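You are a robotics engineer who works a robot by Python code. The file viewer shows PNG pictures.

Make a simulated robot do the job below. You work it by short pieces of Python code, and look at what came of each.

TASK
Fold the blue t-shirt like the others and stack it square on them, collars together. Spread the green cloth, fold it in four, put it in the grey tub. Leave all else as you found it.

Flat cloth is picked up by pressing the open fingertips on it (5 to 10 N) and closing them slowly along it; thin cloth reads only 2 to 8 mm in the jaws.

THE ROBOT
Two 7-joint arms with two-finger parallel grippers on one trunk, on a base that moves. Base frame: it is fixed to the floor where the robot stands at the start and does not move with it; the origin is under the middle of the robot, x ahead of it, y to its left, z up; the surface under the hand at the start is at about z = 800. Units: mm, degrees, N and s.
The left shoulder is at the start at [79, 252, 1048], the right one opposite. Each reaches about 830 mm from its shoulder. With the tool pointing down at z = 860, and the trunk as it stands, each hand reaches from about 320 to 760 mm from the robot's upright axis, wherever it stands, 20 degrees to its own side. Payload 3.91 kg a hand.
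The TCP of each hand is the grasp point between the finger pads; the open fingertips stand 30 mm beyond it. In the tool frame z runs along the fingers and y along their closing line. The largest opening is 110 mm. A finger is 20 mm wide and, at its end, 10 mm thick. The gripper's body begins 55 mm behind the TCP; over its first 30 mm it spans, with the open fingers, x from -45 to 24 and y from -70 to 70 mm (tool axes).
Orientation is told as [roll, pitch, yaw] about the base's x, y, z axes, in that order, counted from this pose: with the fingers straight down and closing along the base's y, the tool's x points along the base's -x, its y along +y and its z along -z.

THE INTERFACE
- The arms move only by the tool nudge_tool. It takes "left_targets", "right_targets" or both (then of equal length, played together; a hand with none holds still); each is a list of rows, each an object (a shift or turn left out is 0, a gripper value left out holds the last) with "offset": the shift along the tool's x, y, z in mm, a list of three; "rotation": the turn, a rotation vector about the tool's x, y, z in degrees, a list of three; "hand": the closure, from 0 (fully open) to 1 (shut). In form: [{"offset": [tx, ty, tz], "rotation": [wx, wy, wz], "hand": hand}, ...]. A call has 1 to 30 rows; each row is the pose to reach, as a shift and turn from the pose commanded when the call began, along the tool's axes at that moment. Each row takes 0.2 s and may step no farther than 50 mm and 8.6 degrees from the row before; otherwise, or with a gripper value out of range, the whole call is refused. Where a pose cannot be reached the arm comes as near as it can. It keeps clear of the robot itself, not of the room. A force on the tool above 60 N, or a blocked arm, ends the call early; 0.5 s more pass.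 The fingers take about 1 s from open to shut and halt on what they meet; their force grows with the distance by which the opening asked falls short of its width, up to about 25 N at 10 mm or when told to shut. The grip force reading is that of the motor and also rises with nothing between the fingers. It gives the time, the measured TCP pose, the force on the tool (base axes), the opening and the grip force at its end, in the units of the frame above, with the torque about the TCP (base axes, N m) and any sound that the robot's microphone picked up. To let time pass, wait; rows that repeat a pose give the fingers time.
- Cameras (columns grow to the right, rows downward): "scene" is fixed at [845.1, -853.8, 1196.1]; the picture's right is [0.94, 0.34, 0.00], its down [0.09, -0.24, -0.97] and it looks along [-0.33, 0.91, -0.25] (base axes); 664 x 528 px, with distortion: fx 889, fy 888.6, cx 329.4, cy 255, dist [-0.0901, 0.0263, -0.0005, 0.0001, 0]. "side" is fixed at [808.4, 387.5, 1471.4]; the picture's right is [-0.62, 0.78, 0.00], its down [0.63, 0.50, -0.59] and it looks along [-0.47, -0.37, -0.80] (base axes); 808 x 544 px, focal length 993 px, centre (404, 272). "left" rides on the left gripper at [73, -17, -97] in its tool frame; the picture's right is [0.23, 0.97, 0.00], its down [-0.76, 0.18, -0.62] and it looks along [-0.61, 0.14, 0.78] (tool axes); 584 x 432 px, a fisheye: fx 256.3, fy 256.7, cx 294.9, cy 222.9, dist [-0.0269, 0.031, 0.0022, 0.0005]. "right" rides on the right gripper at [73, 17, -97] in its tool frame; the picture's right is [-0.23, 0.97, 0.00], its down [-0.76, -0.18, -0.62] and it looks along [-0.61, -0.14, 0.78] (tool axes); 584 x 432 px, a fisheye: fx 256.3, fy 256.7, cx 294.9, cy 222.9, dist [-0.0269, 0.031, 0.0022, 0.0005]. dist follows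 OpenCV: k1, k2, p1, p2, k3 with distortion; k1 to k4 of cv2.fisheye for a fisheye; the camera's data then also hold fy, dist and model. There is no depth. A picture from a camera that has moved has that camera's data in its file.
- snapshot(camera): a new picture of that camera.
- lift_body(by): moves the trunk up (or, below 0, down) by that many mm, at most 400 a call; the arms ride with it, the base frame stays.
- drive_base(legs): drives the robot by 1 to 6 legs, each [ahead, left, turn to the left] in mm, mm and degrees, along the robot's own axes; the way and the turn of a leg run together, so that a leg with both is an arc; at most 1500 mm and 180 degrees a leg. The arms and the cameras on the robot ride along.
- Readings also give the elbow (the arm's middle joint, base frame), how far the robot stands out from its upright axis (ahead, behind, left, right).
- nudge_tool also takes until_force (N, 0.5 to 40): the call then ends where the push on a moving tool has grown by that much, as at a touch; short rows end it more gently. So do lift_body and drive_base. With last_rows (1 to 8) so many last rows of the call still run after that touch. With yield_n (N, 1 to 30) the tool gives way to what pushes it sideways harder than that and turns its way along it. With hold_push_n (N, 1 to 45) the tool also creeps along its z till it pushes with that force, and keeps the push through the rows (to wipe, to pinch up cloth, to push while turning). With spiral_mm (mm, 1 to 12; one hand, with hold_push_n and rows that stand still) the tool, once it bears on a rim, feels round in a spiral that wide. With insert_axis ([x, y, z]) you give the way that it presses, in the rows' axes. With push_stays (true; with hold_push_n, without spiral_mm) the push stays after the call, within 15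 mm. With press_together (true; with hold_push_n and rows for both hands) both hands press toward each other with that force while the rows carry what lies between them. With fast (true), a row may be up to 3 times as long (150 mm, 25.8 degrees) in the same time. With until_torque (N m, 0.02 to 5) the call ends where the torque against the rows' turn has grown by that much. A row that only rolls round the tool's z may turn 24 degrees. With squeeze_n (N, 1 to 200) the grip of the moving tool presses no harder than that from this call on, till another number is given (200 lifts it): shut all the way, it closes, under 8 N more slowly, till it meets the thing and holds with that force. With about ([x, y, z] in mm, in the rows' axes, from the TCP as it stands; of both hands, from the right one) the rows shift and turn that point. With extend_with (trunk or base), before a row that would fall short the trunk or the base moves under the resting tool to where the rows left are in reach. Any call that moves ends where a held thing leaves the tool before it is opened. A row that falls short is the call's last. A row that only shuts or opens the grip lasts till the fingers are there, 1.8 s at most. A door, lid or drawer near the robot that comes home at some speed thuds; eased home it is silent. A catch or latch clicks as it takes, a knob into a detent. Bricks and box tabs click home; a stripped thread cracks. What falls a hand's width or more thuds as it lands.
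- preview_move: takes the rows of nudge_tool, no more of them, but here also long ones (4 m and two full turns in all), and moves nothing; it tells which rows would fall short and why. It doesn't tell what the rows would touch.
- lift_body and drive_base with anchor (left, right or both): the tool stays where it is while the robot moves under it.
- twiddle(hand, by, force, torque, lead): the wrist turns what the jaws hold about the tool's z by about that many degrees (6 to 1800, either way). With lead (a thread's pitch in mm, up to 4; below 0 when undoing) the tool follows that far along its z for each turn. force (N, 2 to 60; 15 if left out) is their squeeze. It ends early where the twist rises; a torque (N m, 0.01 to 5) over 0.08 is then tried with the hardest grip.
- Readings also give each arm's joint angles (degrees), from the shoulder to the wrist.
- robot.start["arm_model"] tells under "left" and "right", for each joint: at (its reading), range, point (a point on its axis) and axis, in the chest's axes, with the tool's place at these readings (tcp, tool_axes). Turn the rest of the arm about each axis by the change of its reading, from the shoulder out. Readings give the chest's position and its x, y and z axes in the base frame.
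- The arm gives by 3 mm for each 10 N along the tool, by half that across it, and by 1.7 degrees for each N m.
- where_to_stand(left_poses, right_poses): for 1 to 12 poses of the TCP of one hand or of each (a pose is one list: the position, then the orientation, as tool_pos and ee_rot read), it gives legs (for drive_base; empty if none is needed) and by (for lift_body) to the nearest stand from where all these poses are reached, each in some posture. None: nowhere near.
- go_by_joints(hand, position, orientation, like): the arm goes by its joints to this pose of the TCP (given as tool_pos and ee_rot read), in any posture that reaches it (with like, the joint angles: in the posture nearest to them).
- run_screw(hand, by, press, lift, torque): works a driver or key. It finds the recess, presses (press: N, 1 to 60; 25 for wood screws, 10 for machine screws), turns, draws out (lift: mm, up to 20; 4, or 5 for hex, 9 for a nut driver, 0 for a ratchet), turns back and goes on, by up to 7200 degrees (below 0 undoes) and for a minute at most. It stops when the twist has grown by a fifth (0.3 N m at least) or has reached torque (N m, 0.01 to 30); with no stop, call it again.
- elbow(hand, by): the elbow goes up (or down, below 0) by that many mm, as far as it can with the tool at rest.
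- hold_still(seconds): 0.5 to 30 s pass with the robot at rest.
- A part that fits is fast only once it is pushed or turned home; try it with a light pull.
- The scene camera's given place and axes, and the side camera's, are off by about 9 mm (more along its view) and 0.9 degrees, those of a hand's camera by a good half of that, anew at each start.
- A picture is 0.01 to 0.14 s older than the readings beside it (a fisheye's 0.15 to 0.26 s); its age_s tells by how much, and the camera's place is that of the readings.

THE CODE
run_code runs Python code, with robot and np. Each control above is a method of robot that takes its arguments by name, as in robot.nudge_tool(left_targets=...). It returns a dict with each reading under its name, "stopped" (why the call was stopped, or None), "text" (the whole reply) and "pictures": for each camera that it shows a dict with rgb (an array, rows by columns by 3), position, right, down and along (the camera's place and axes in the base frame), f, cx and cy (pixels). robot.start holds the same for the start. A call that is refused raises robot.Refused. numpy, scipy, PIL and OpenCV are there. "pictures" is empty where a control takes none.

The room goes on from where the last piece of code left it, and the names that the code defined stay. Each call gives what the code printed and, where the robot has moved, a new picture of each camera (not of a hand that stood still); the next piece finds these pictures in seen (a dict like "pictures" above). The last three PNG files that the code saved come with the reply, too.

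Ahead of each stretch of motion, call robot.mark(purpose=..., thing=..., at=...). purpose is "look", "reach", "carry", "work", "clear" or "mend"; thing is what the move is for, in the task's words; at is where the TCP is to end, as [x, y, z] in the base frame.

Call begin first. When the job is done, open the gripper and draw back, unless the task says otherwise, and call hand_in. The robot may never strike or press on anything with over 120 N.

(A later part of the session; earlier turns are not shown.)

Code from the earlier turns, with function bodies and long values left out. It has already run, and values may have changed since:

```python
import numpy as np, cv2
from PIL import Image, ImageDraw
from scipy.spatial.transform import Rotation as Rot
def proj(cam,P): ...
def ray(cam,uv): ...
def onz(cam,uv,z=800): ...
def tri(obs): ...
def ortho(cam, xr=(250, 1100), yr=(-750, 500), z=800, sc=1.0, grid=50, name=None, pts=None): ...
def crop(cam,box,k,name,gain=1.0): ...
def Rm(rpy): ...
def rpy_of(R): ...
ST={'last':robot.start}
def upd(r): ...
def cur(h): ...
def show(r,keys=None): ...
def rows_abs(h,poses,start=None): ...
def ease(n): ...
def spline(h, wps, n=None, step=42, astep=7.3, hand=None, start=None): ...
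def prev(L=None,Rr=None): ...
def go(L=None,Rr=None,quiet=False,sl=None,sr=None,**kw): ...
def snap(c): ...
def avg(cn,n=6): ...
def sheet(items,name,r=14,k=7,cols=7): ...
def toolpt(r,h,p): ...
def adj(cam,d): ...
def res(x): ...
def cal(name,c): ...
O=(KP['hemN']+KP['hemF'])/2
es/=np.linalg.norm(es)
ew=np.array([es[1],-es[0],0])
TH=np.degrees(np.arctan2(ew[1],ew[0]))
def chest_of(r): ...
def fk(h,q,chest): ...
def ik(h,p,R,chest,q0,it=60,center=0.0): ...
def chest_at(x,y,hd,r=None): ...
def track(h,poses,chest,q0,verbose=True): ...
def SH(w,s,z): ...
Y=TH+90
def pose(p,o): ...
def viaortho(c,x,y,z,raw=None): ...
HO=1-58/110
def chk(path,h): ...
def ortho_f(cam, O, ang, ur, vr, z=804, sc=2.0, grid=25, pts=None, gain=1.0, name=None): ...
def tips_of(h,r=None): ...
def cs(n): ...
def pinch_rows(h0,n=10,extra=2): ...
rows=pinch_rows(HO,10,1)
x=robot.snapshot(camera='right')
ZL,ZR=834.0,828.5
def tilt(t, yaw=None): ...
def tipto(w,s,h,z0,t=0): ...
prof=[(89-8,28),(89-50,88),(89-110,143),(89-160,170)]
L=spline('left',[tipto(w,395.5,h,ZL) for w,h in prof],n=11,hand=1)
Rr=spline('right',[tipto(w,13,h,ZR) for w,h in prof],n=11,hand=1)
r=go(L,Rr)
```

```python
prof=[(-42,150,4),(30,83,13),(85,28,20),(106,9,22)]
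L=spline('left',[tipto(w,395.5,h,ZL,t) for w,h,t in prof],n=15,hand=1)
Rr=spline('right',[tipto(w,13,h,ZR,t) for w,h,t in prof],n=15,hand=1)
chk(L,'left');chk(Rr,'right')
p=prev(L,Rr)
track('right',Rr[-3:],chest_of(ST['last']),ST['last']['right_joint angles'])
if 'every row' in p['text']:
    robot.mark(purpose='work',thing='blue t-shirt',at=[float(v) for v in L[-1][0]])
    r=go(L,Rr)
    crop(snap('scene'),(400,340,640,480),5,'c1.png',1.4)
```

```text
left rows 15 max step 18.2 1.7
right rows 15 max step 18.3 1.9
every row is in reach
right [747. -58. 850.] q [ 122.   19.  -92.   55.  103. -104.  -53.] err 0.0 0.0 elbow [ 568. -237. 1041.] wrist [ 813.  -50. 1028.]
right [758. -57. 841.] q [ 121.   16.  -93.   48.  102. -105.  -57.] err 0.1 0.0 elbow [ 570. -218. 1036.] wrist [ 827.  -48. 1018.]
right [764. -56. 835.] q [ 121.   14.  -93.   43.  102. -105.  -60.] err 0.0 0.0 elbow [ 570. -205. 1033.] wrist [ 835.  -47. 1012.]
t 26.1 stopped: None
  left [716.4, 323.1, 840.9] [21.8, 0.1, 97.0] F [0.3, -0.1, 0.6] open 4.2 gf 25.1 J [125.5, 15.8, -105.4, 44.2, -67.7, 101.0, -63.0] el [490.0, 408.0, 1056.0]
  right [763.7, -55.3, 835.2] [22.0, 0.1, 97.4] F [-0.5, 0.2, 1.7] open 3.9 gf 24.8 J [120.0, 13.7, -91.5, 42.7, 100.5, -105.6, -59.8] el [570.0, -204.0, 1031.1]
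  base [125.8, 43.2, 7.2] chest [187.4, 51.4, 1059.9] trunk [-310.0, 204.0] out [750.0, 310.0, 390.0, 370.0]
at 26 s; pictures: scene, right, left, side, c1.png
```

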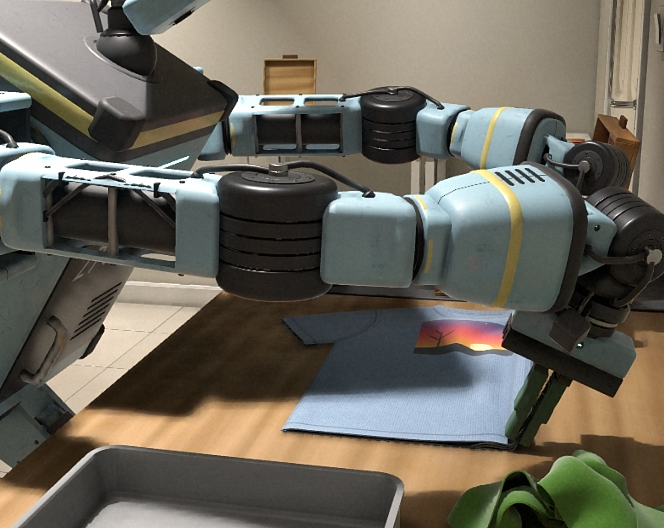

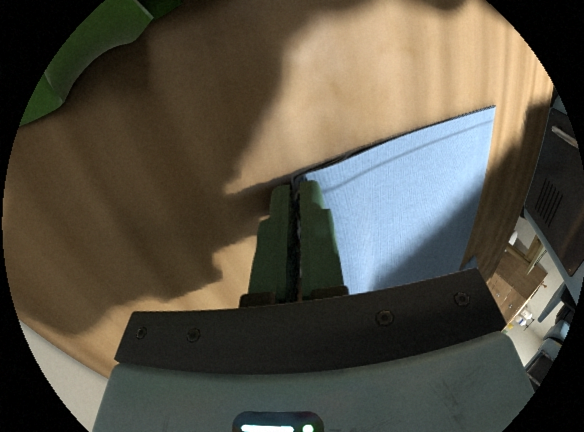

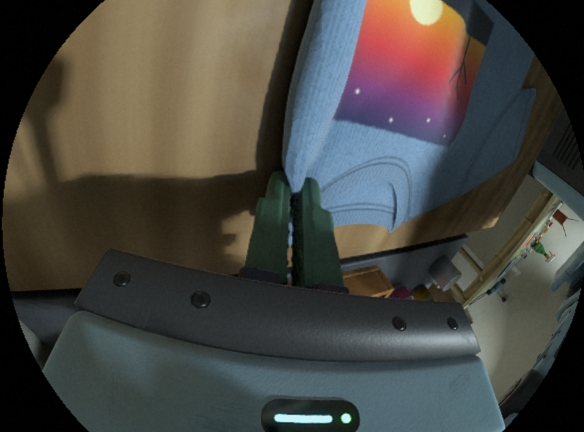

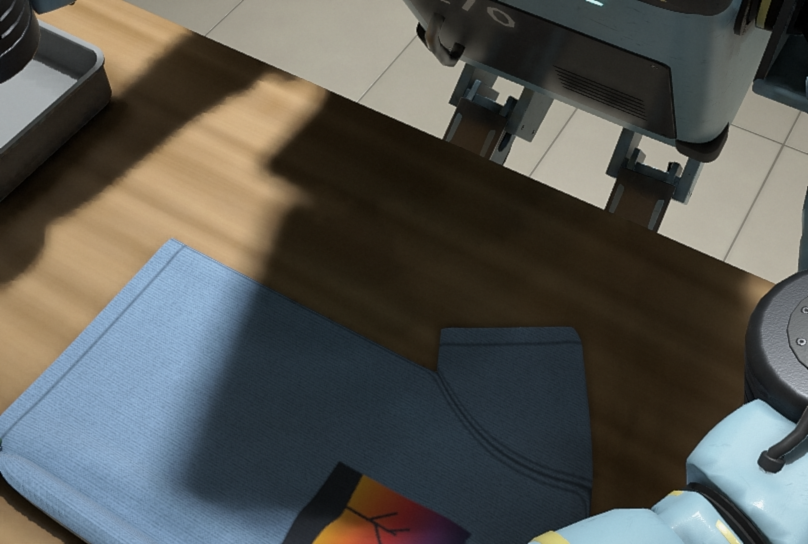

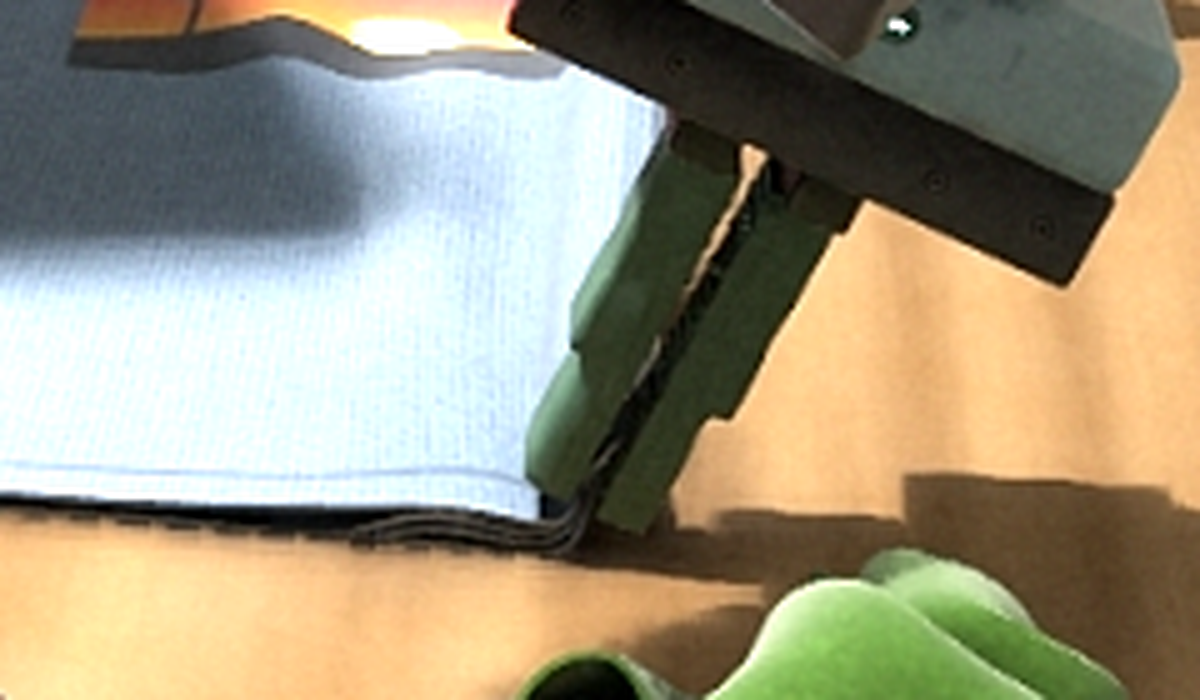

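```python
cd=cs('side')
def ws(P): d=np.asarray(P)-O; return np.array([d@ew,d@es]).round(1)
for k,uv in {'hemN':(172,237),'pit':(437,370.5),'prNB':(340,461.5),'prNT':(469,535)}.items(): print(k,ws(onz(cd,uv,804)))
ortho_f(cd,O,TH,(-280,180),(-40,480),sc=2,gain=1.6,name='o.png')
```

```text
hemN [-125.7    4.3]
pit [-128.4  265.5]
prNB [-24.9 242.9]
prNT [-24.7 351.2]
at 26 s; pictures: o.png
```

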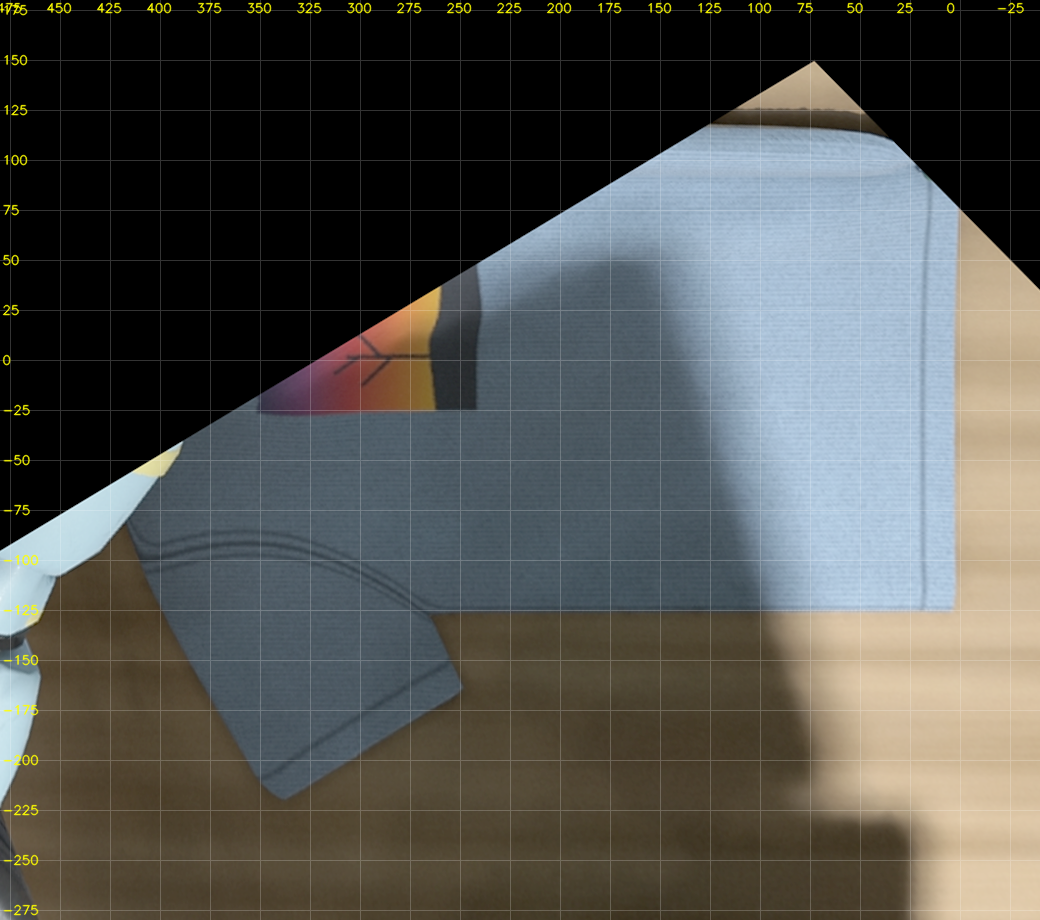

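```python
def relrows(s,z0):
    return [tipto(107,s,11,z0,22)+(0.8,),tipto(108,s,13,z0,22)+(0.78,),tipto(110,s,16,z0,22)+(0.76,),tipto(116,s,30,z0,19)+(0.72,),tipto(116,s,50,z0,14)+(0.62,)]
L=relrows(395.5,ZL); Rr=relrows(13,ZR)
WN=-54
L+=spline('left',[tipto(70,396,68,ZL,6),tipto(-25,396,50,ZL,0),tipto(WN,396,14,ZL,0)],n=7,hand=HO,start=L[-1][:2])
Rr+=spline('right',[tipto(70,15,68,ZR,6),tipto(-25,17,50,ZR,0),tipto(WN,17,14,ZR,0)],n=7,hand=HO,start=Rr[-1][:2])
chk(L,'left');chk(Rr,'right')
robot.mark(purpose='clear',thing='blue t-shirt',at=[float(v) for v in L[4][0]])
r=go(L[:5],Rr[:5])
robot.mark(purpose='reach',thing='blue t-shirt',at=[float(v) for v in L[-1][0]])
r=go(L[5:],Rr[5:])
a=ortho_f(cs('left'),O,TH,(-230,180),(240,480),z=805,sc=2.3,pts=tips_of('left'),gain=1.5)
b=ortho_f(cs('right'),O,TH,(-230,180),(-40,200),z=801,sc=2.3,pts=tips_of('right'),gain=1.5)
Image.fromarray(np.hstack([a,b])).save('o.png')
crop(snap('scene'),(260,290,620,470),4,'c1.png',1.2)
```

```text
left rows 12 max step 35.3 5.0
right rows 12 max step 35.3 5.0
t 27.8 stopped: None
  left [721.3, 324.5, 883.4] [14.0, 0.1, 97.5] F [0.6, 0.4, 0.0] open 41.7 gf 0.1 J [131.2, 21.0, -104.1, 55.2, -69.6, 97.0, -57.0] el [477.0, 435.9, 1087.1]
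  right [770.1, -55.8, 877.1] [13.9, 0.1, 97.3] F [0.0, -0.4, 0.1] open 41.4 gf 0.1 J [125.1, 19.0, -91.8, 54.1, 100.3, -101.7, -54.1] el [567.9, -235.0, 1059.0]
  base [125.8, 43.2, 7.2] chest [188.0, 51.4, 1059.4] trunk [-310.0, 204.0] out [730.0, 310.0, 420.0, 400.0]
t 29.5 stopped: None
  left [545.2, 301.2, 848.2] [0.3, 0.0, 97.6] F [0.1, 0.0, 0.1] open 57.6 gf 0.1 J [137.0, 46.9, -109.4, 119.6, -85.7, 77.6, -19.2] el [384.0, 556.1, 1102.9]
  right [593.7, -74.1, 843.1] [0.4, -0.2, 97.5] F [-0.1, 0.1, 0.3] open 57.6 gf 0.1 J [122.1, 44.4, -92.6, 118.4, 88.5, -87.4, -16.2] el [519.1, -373.0, 1047.1]
  base [125.9, 43.2, 7.2] chest [187.4, 51.2, 1062.8] trunk [-310.0, 204.0] out [500.0, 310.0, 550.0, 530.0]
at 30 s; pictures: scene, right, left, side, o.png, c1.png
```

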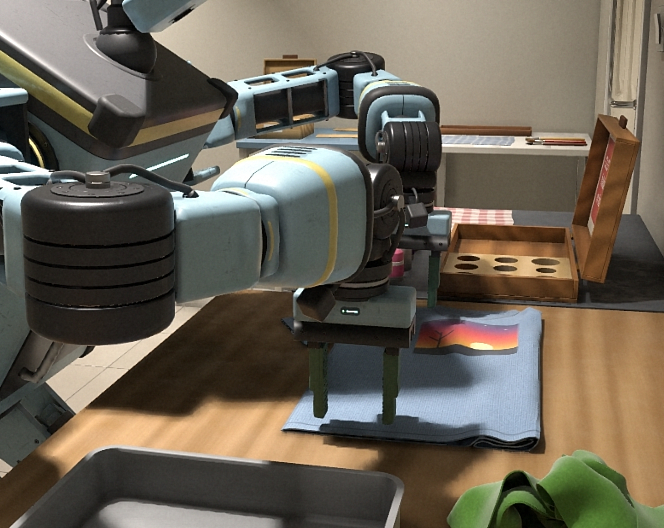

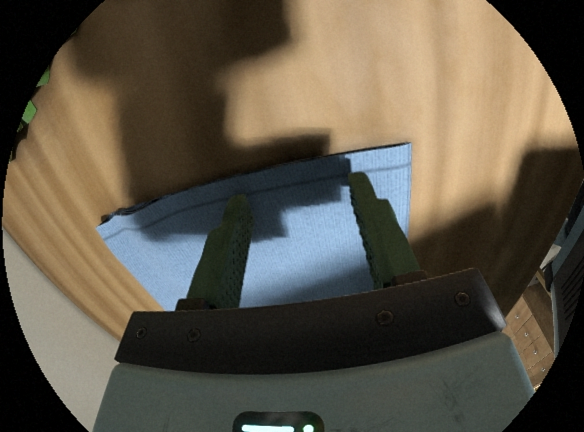

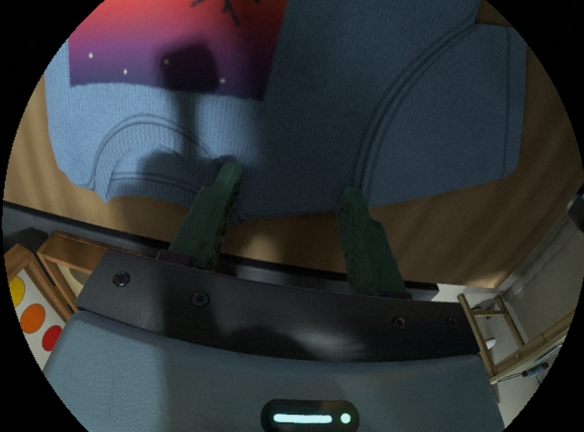

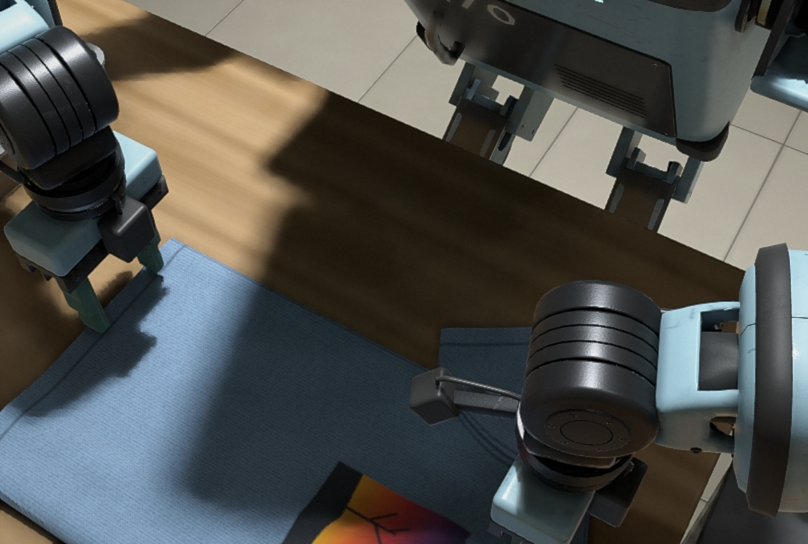

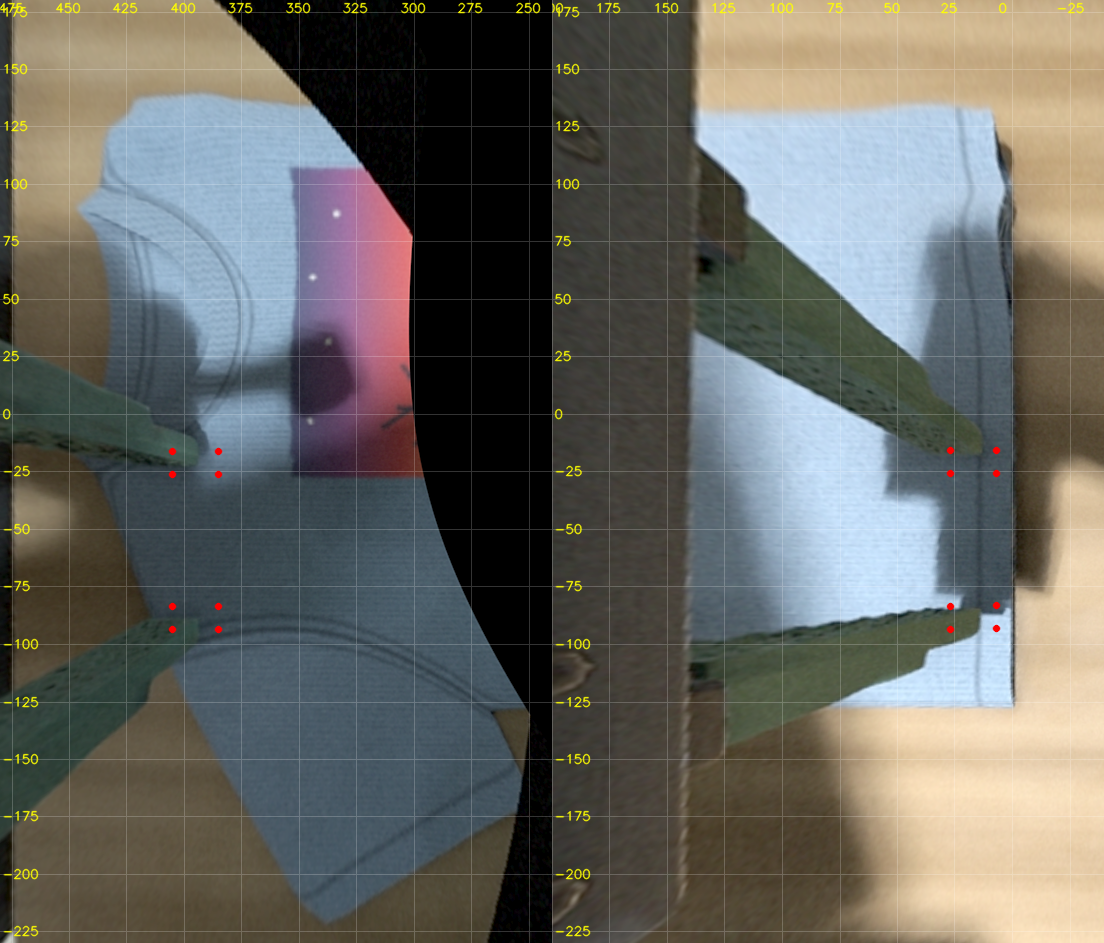

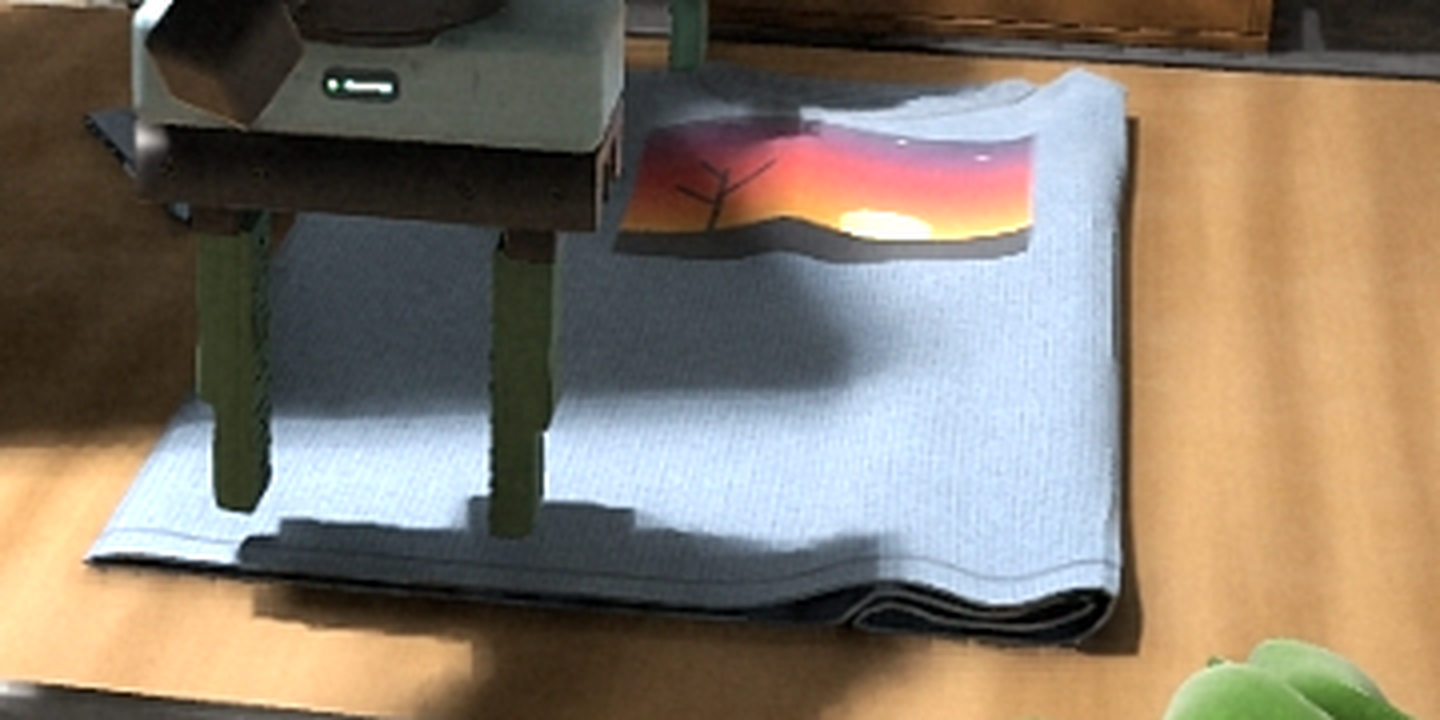

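```python
WN=-52.5
robot.mark(purpose='reach',thing='blue t-shirt',at=[float(v) for v in SH(WN,396,834)])
L=[(SH(WN,395,837),[0,0,Y],HO)]*5
Rr=[(SH(WN,17,831),[0,0,Y],HO)]*5
r=go(L,Rr,hold_push_n=7)
if min(r['left_ft_force'][2],r['right_ft_force'][2])>4:
    rows=pinch_rows(HO,4,1)
    r=upd(robot.nudge_tool(left_targets=rows,right_targets=rows,hold_push_n=7)); show(r)
crop(snap('scene'),(260,290,620,470),4,'c1.png',1.2)
```

```text
t 30.7 stopped: None
  left [547.8, 301.3, 833.2] [-0.4, -0.1, 97.1] F [-1.1, 0.7, 7.6] open 57.6 gf 0.0 J [135.1, 46.5, -110.1, 119.1, -88.3, 76.2, -19.2] el [388.1, 555.2, 1094.9]
  right [595.6, -73.3, 828.5] [-0.2, -0.2, 97.1] F [0.4, -0.9, 7.4] open 57.6 gf 0.0 J [120.4, 44.2, -93.3, 118.0, 86.1, -86.2, -15.9] el [519.9, -372.0, 1039.0]
  base [125.9, 43.2, 7.2] chest [186.5, 51.2, 1062.8] trunk [-310.0, 204.0] out [510.0, 310.0, 550.0, 530.0]
t 37.9 stopped: None
  left [548.4, 301.5, 833.3] [-0.4, 0.1, 96.9] F [0.7, -1.2, 6.7] open 7.2 gf 3.8 J [135.0, 46.7, -109.9, 119.1, -88.3, 76.1, -19.6] el [386.9, 556.1, 1093.9]
  right [595.3, -72.5, 828.4] [-0.1, -0.1, 97.3] F [-1.0, -0.6, 7.2] open 7.2 gf 6.8 J [120.4, 44.0, -93.3, 117.9, 86.1, -86.4, -15.9] el [521.2, -371.1, 1039.0]
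  base [125.9, 43.2, 7.2] chest [186.6, 51.1, 1062.8] trunk [-310.0, 204.0] out [510.0, 310.0, 550.0, 530.0]
at 38 s; pictures: scene, right, left, side, c1.png
```

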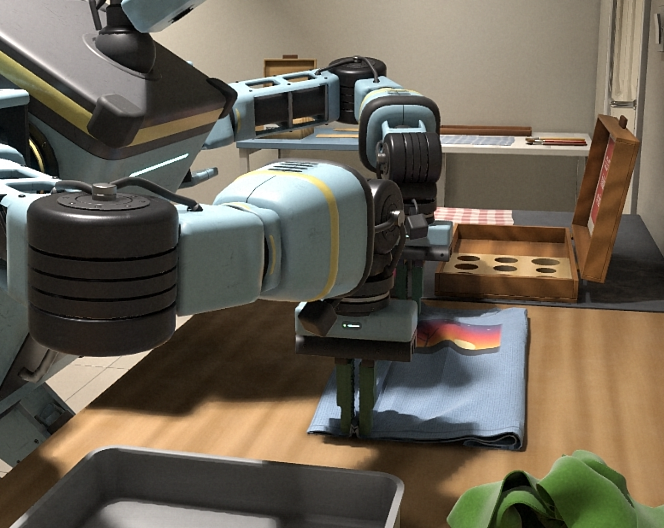

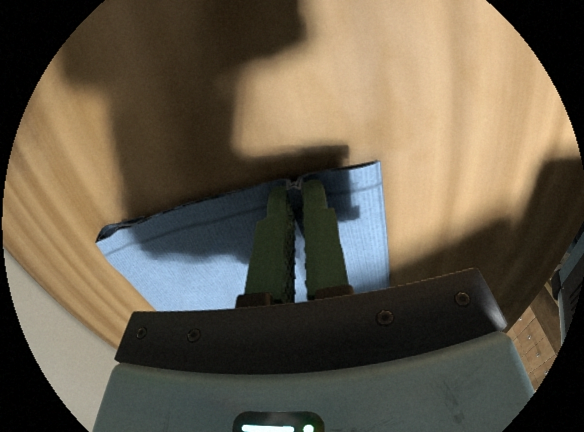

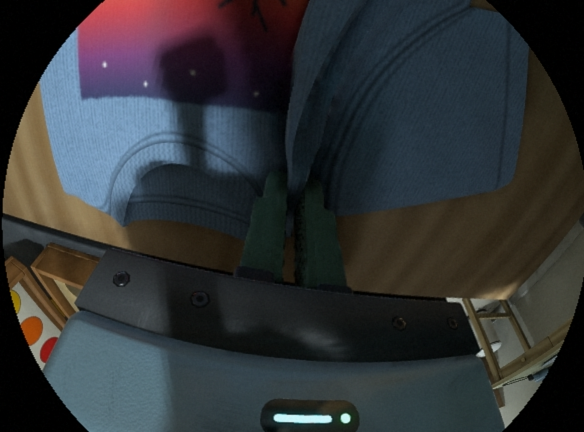

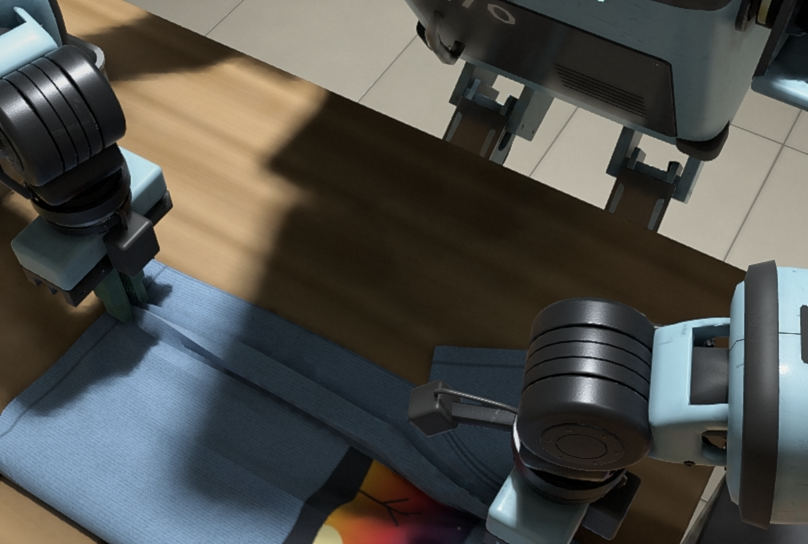

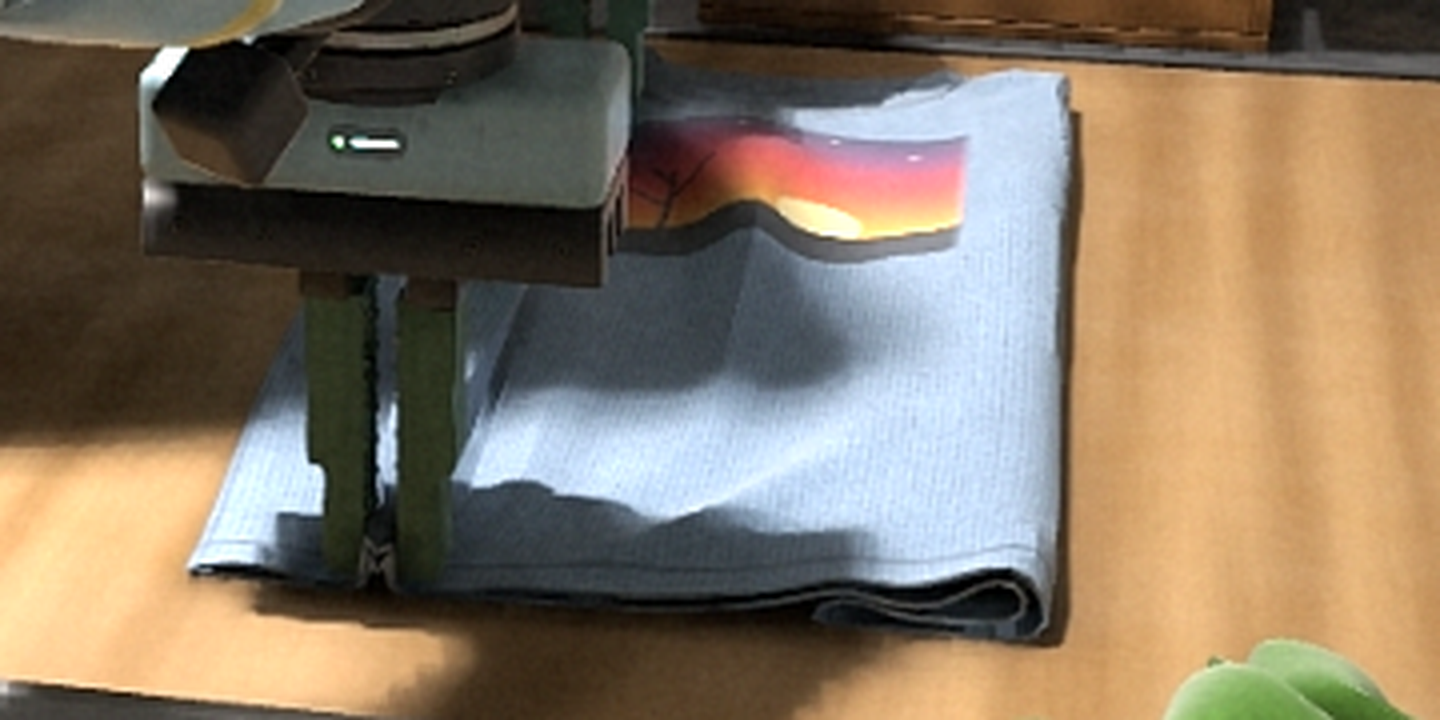

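```python
ZL,ZR=833.3,828.5
prof=[(WN+6,22),(0,92),(58,141),(106,160)]
L=spline('left',[tipto(w,396,h,ZL) for w,h in prof],n=12,hand=1)
Rr=spline('right',[tipto(w,15.5,h,ZR) for w,h in prof],n=12,hand=1)
chk(L,'left');chk(Rr,'right')
robot.mark(purpose='work',thing='blue t-shirt',at=[float(v) for v in L[-1][0]])
r=go(L,Rr)
crop(snap('scene'),(360,160,620,470),4,'c1.png',1.4)
```

```text
left rows 12 max step 22.5 0.3
right rows 12 max step 22.4 0.1
t 40.9 stopped: None
  left [704.2, 322.4, 989.4] [0.1, -0.3, 97.4] F [0.0, -0.8, -0.2] open 4.8 gf 25.0 J [143.1, 29.5, -100.8, 73.7, -73.2, 94.5, -46.7] el [439.9, 477.0, 1148.0]
  right [753.0, -55.6, 986.2] [-0.2, 0.1, 97.1] F [-0.1, 0.6, -0.3] open 6.9 gf 6.6 J [133.9, 27.2, -85.5, 73.2, 96.5, -101.8, -42.7] el [554.0, -282.0, 1110.0]
  base [125.8, 43.2, 7.2] chest [187.7, 51.4, 1059.9] trunk [-310.0, 204.0] out [660.0, 310.0, 470.0, 450.0]
at 41 s; pictures: scene, right, left, side, c1.png
```

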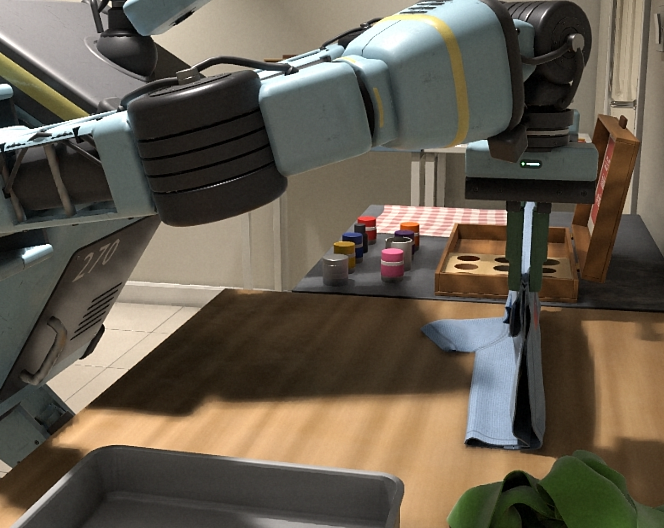

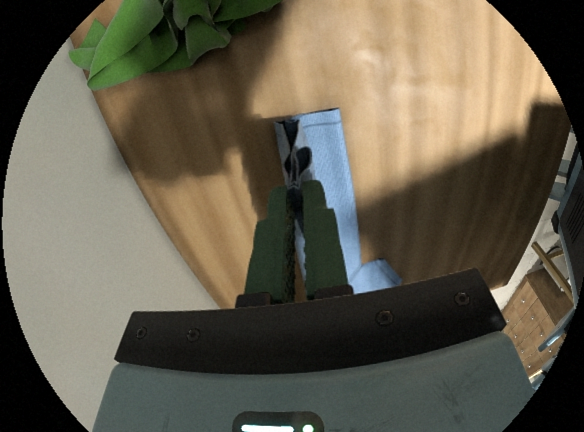

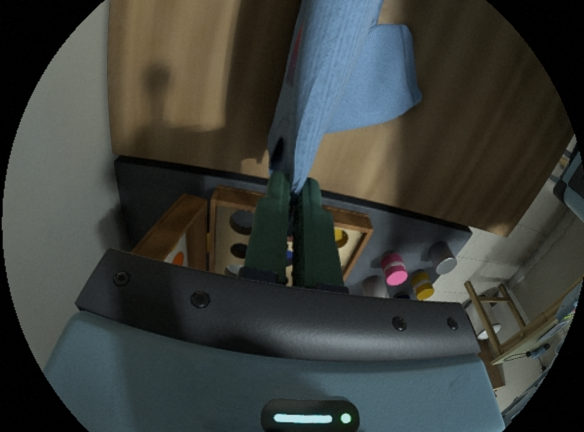

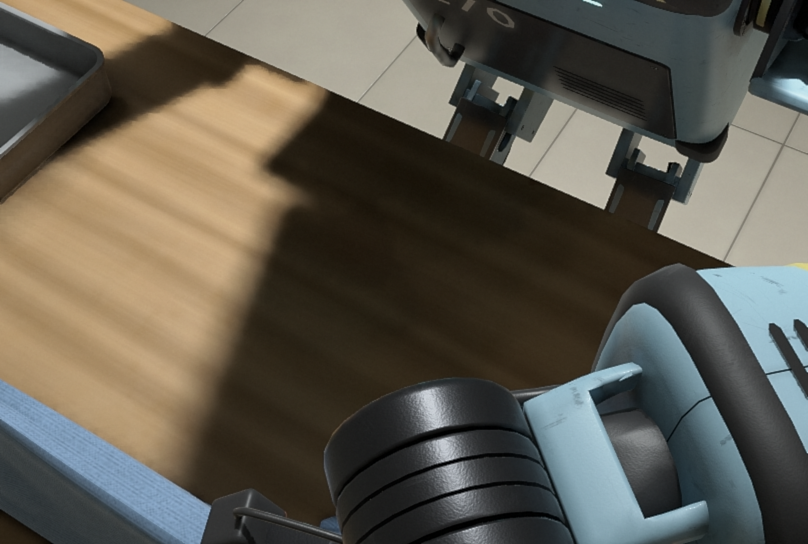

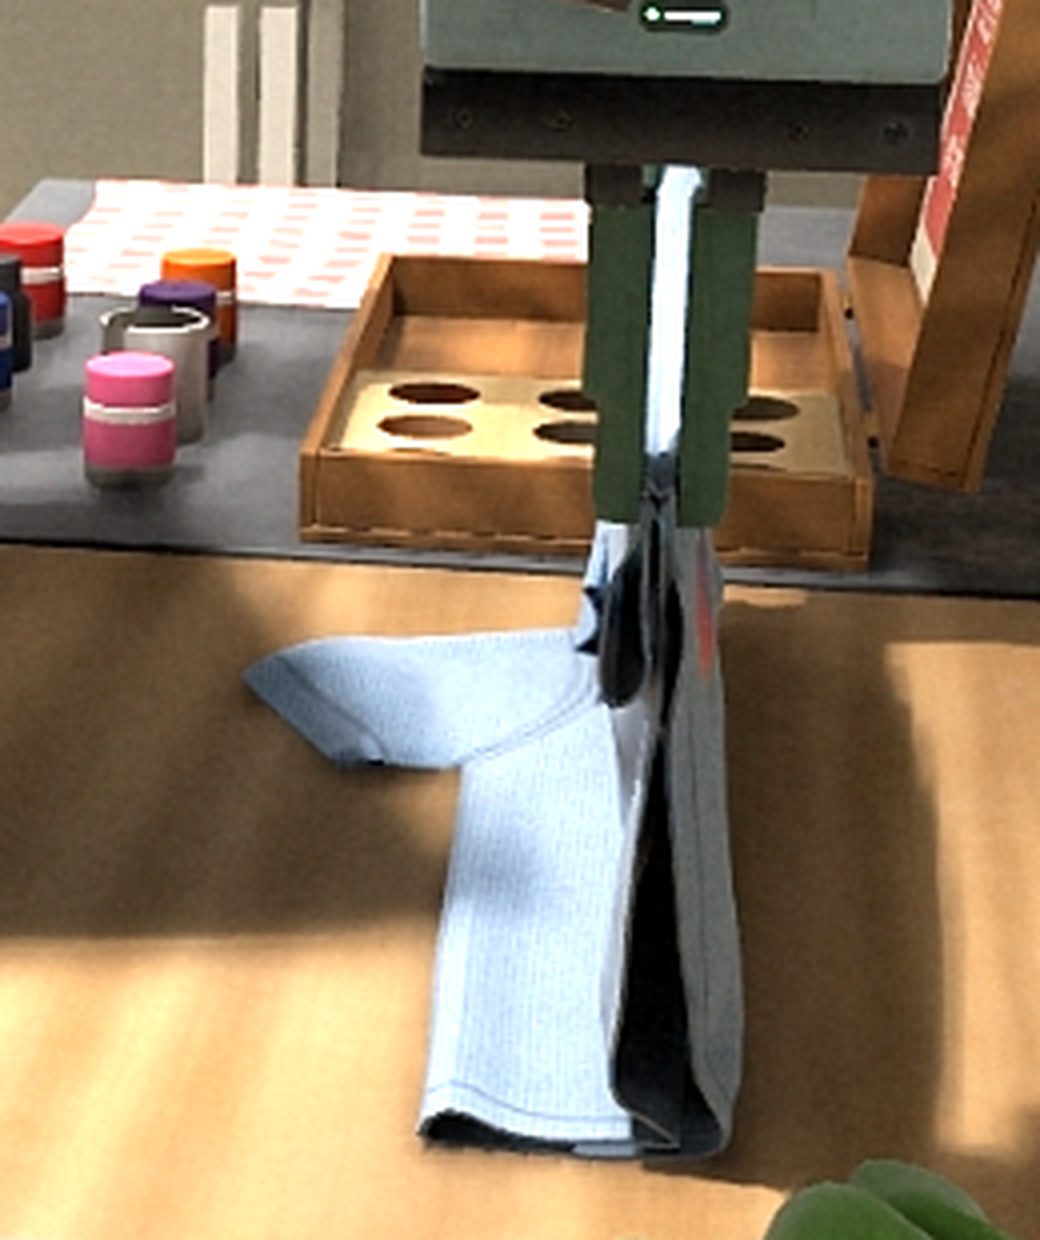

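```python
c=cs('scene'); cr=cs('right'); cl=cs('left')
print('seam hem',ws(onz(c,(465,443),803)),ws(onz(cr,(339,109),800)))
print('pit',ws(onz(c,(475.5,351),803)),'sleeve tip',ws(onz(c,(421,329),803)))
D=ray(c,(506,323)); p=c['position']; t=(340-(p-O)@es)/(D@es); print('near sleeve tip',(p+t*D).round(),ws(p+t*D))
a=ortho_f(cl,O,TH,(-100,180),(200,480),z=805,sc=2.3,gain=1.5)
b=ortho_f(cr,O,TH,(-100,180),(-40,280),z=800,sc=2.3,gain=1.5)
Image.fromarray(np.hstack([a,b])).save('o.png')
```

```text
seam hem [58.2  4.8] [58.6  6.7]
pit [ 52.6 265. ] sleeve tip [-24.2 336.3]
near sleeve tip [693. 265. 817.] [ 87.5 340. ]
at 42 s; pictures: o.png
```

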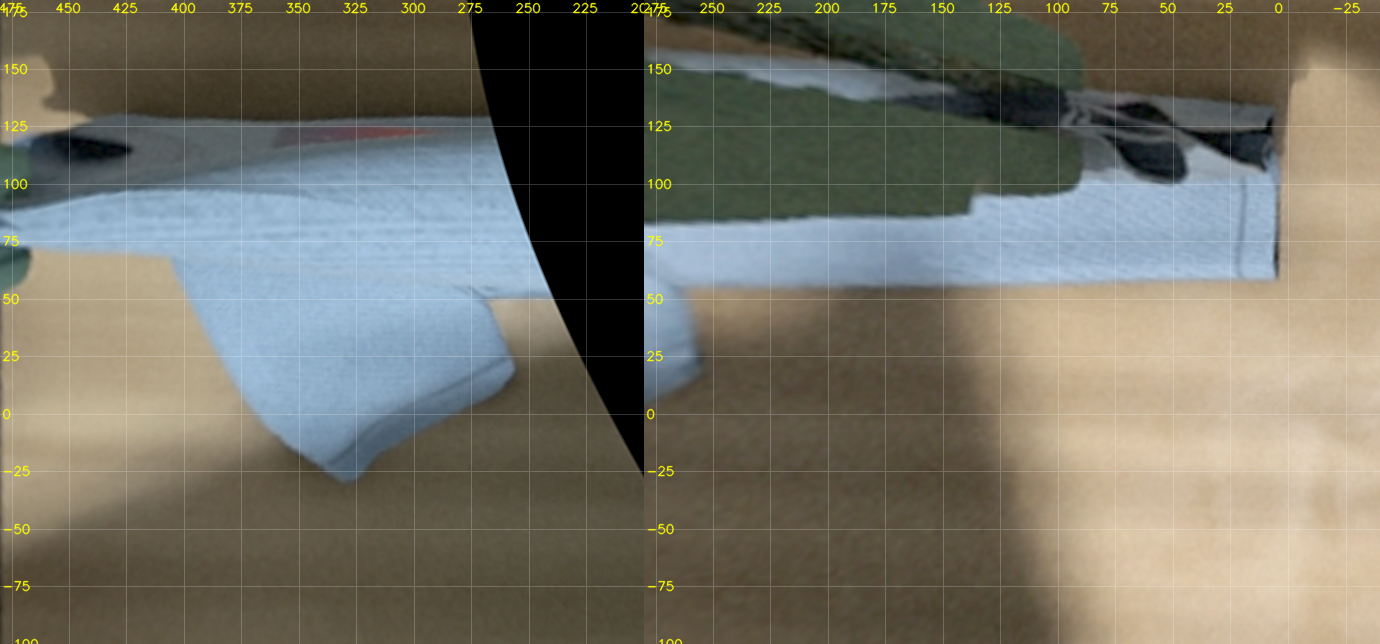

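```python
prof=[(88,147,-3),(45,99,-10),(2,48,-18),(-29,20,-22),(-45,9,-23)]
L=spline('left',[tipto(w-2,396,h,ZL,t) for w,h,t in prof],n=15,hand=1)
Rr=spline('right',[tipto(w+1,15.5,h,ZR,t) for w,h,t in prof],n=15,hand=1)
chk(L,'left');chk(Rr,'right')
p=prev(L,Rr)
track('right',Rr[-1:],chest_of(ST['last']),ST['last']['right_joint angles'])
track('left',L[-1:],chest_of(ST['last']),ST['last']['left_joint angles'])
if 'every row' in p['text']:
    robot.mark(purpose='work',thing='blue t-shirt',at=[float(v) for v in L[-1][0]])
    r=go(L,Rr)
    crop(snap('scene'),(260,290,620,470),4,'c1.png',1.2)
```

```text
left rows 15 max step 16.9 2.0
right rows 15 max step 16.5 1.9
every row is in reach
right [592. -76. 835.] q [121.  48. -96. 134.  61. -84.  -2.] err 0.1 0.0 elbow [ 507. -392. 1038.] wrist [ 519.  -85. 1010.]
left [541. 301. 840.] q [ 138.   51. -114.  136. -116.   74.   -0.] err 0.2 0.0 elbow [ 366.  572. 1096.] wrist [ 467.  292. 1015.]
t 45.3 stopped: None
  left [541.3, 300.5, 840.0] [-22.5, 0.0, 97.4] F [-0.4, -0.7, -0.2] open 4.8 gf 24.8 J [136.5, 51.2, -112.1, 135.6, -115.6, 74.4, -0.9] el [366.0, 571.9, 1091.3]
  right [592.8, -75.6, 835.6] [-22.9, -0.2, 97.5] F [-0.2, 0.4, -0.2] open 6.9 gf 5.3 J [120.9, 48.5, -95.7, 134.0, 60.9, -84.2, -2.3] el [505.9, -393.2, 1036.2]
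  base [125.9, 43.2, 7.2] chest [187.9, 51.4, 1059.4] trunk [-310.0, 204.0] out [480.0, 310.0, 570.0, 550.0]
at 46 s; pictures: scene, right, left, side, c1.png
```

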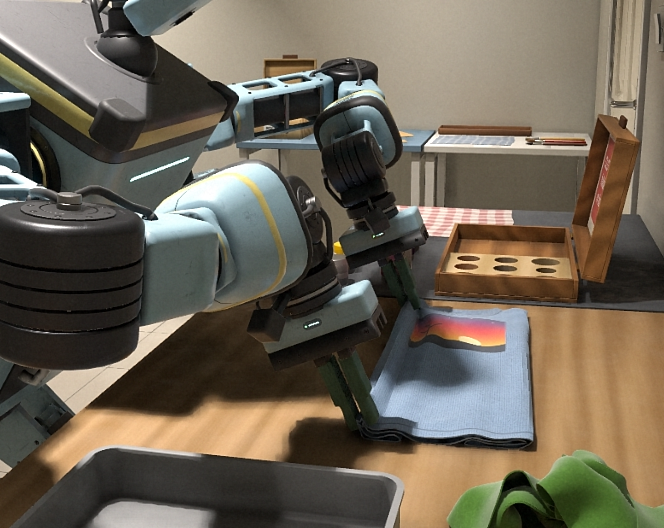

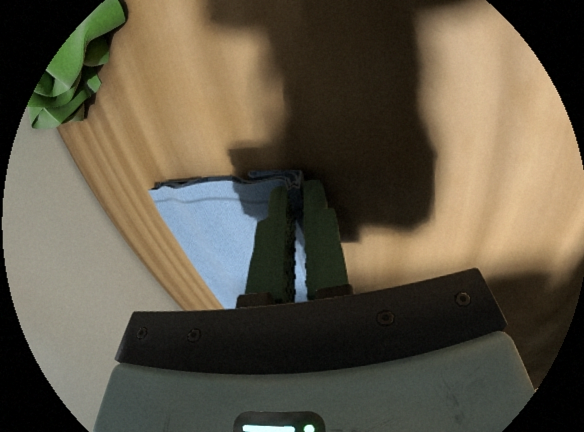

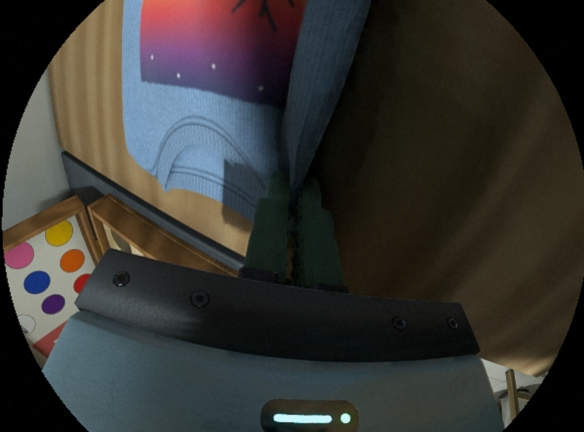

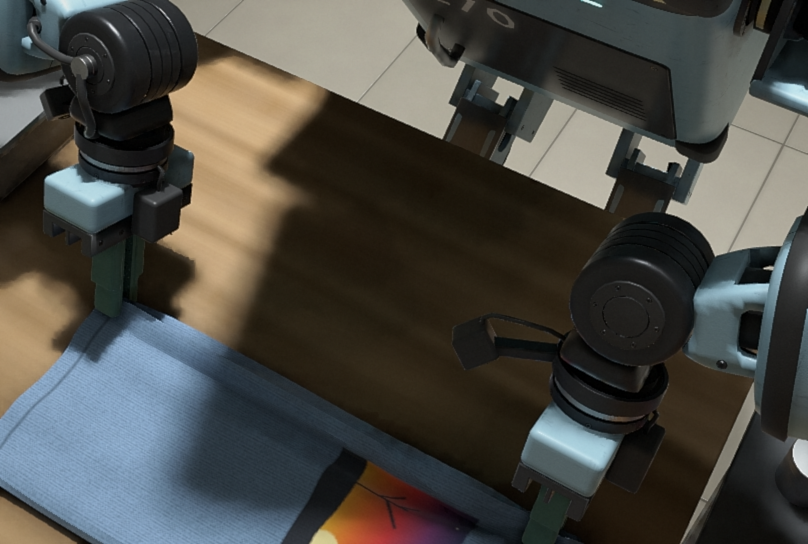

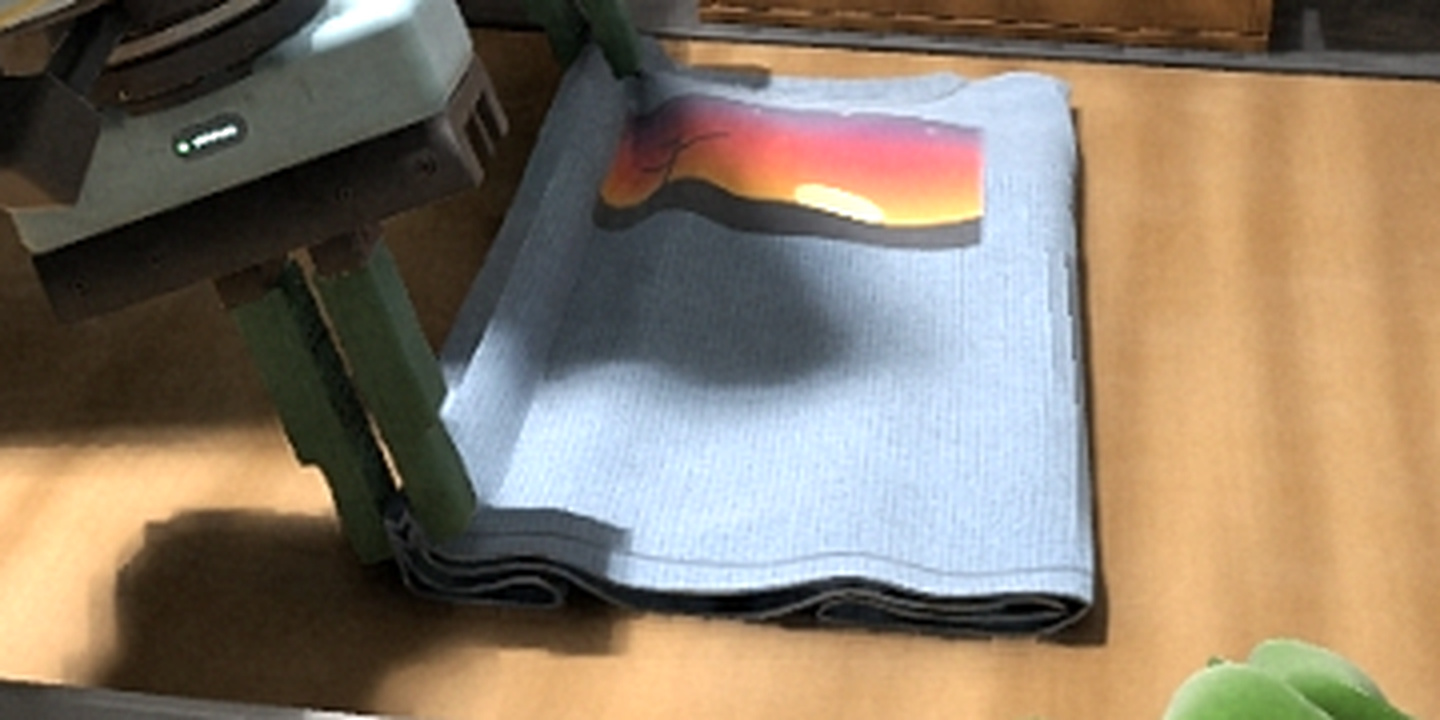

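```python
def pairpose(c,head,half,pitch,splay,flipL=False):
    # c: middle of the two fingertips; head: heading of the collar; pitch>0: fingers lean toward the collar; returns TCP poses (left,right)
    f=np.array([np.cos(np.radians(head)),np.sin(np.radians(head)),0]); l=np.array([-f[1],f[0],0]); out=[]
    sp=splay if np.ndim(splay) else (splay,splay)
    for sg,a in zip((1,-1),sp):
        R=Rm([0,0,head+(-90 if (flipL and sg==1) else 90)])
        R=Rot.from_rotvec(np.radians(-sg*a)*f).as_matrix()@R
        R=Rot.from_rotvec(np.radians(-pitch)*l).as_matrix()@R
        out.append((np.asarray(c,float)+sg*half*l-30*R[:,2],R))
    return out
pl,pr=pairpose(SH(27,216,806),TH+90,60,0,16); print(pl[0],pl[1][:,2],pr[0],pr[1][:,2],rpy_of(pl[1]),rpy_of(pr[1]))
SA=12.5; eu=np.array([np.cos(np.radians(SA)),np.sin(np.radians(SA)),0]); ev=np.array([-eu[1],eu[0],0]); SO=np.array([786,-445,838.])
def STK(u,h,v=0): return SO+u*eu+v*ev+np.array([0,0,h])
def wts(prs):
    r=robot.where_to_stand(left_poses=[pose(a[0],rpy_of(a[1])) for a,b in prs],right_poses=[pose(b[0],rpy_of(b[1])) for a,b in prs])
    lg=r['legs']
    if not lg: return r['text'].replace('\n',' ')
    x,y,hd=ST['last']['robot x, y, heading']; c,s_=np.cos(np.radians(hd)),np.sin(np.radians(hd))
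    return (round(x+c*lg[0][0]-s_*lg[0][1]),round(y+s_*lg[0][0]+c*lg[0][1]),round(hd+sum(l[2] for l in lg)),r['by'])
print('pick',wts([pairpose(SH(27,216,806),TH+90,60,0,16)]))
for u,h,p in [(25,15,25),(100,100,40),(150,150,50),(215,190,50),(215,190,70)]:
    print(u,h,p,wts([pairpose(STK(u,h),SA,60,p,16)]))
# which stands are offered near the table's right end
for y in [-450,-550,-650,-750,-850]:
    for x in [750,830]:
        print(x,y,wts([[(np.array([x,y+150,950.]),Rm([0,-20,7])),(np.array([x+35,y-150,950.]),Rm([0,-20,7]))]]))
```

```text
[581.23575627 125.13600607 834.83785088] [ 0.27339593  0.03508017 -0.9612617 ] [716.6636958  142.51313315 834.83785088] [-0.27339593 -0.03508017 -0.9612617 ] [   0.           16.         -172.68817577] [   0.          -16.         -172.68817577]
pick (126, 43, 22, 0.0)
25 15 25 (238, -245, -8, 100.0)
100 100 40 (238, -245, -8, 100.0)
150 150 50 (238, -245, -8, 100.0)
215 190 50 (238, -245, -8, 100.0)
215 190 70 (238, -245, -8, 100.0)
750 -450 (238, -245, -8, 100.0)
830 -450 (238, -245, -8, 100.0)
750 -550 (173, -329, -8, 0.0)
830 -550 (238, -245, -8, 100.0)
750 -650 (173, -329, -8, 0.0)
830 -650 legs: None by: None
750 -750 (174, -934, 7, 0.0)
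830 -750 (174, -934, 7, 0.0)
750 -850 (174, -934, 7, 0.0)
830 -850 (174, -934, 7, 0.0)
at 46 s; pictures: scene, side
```

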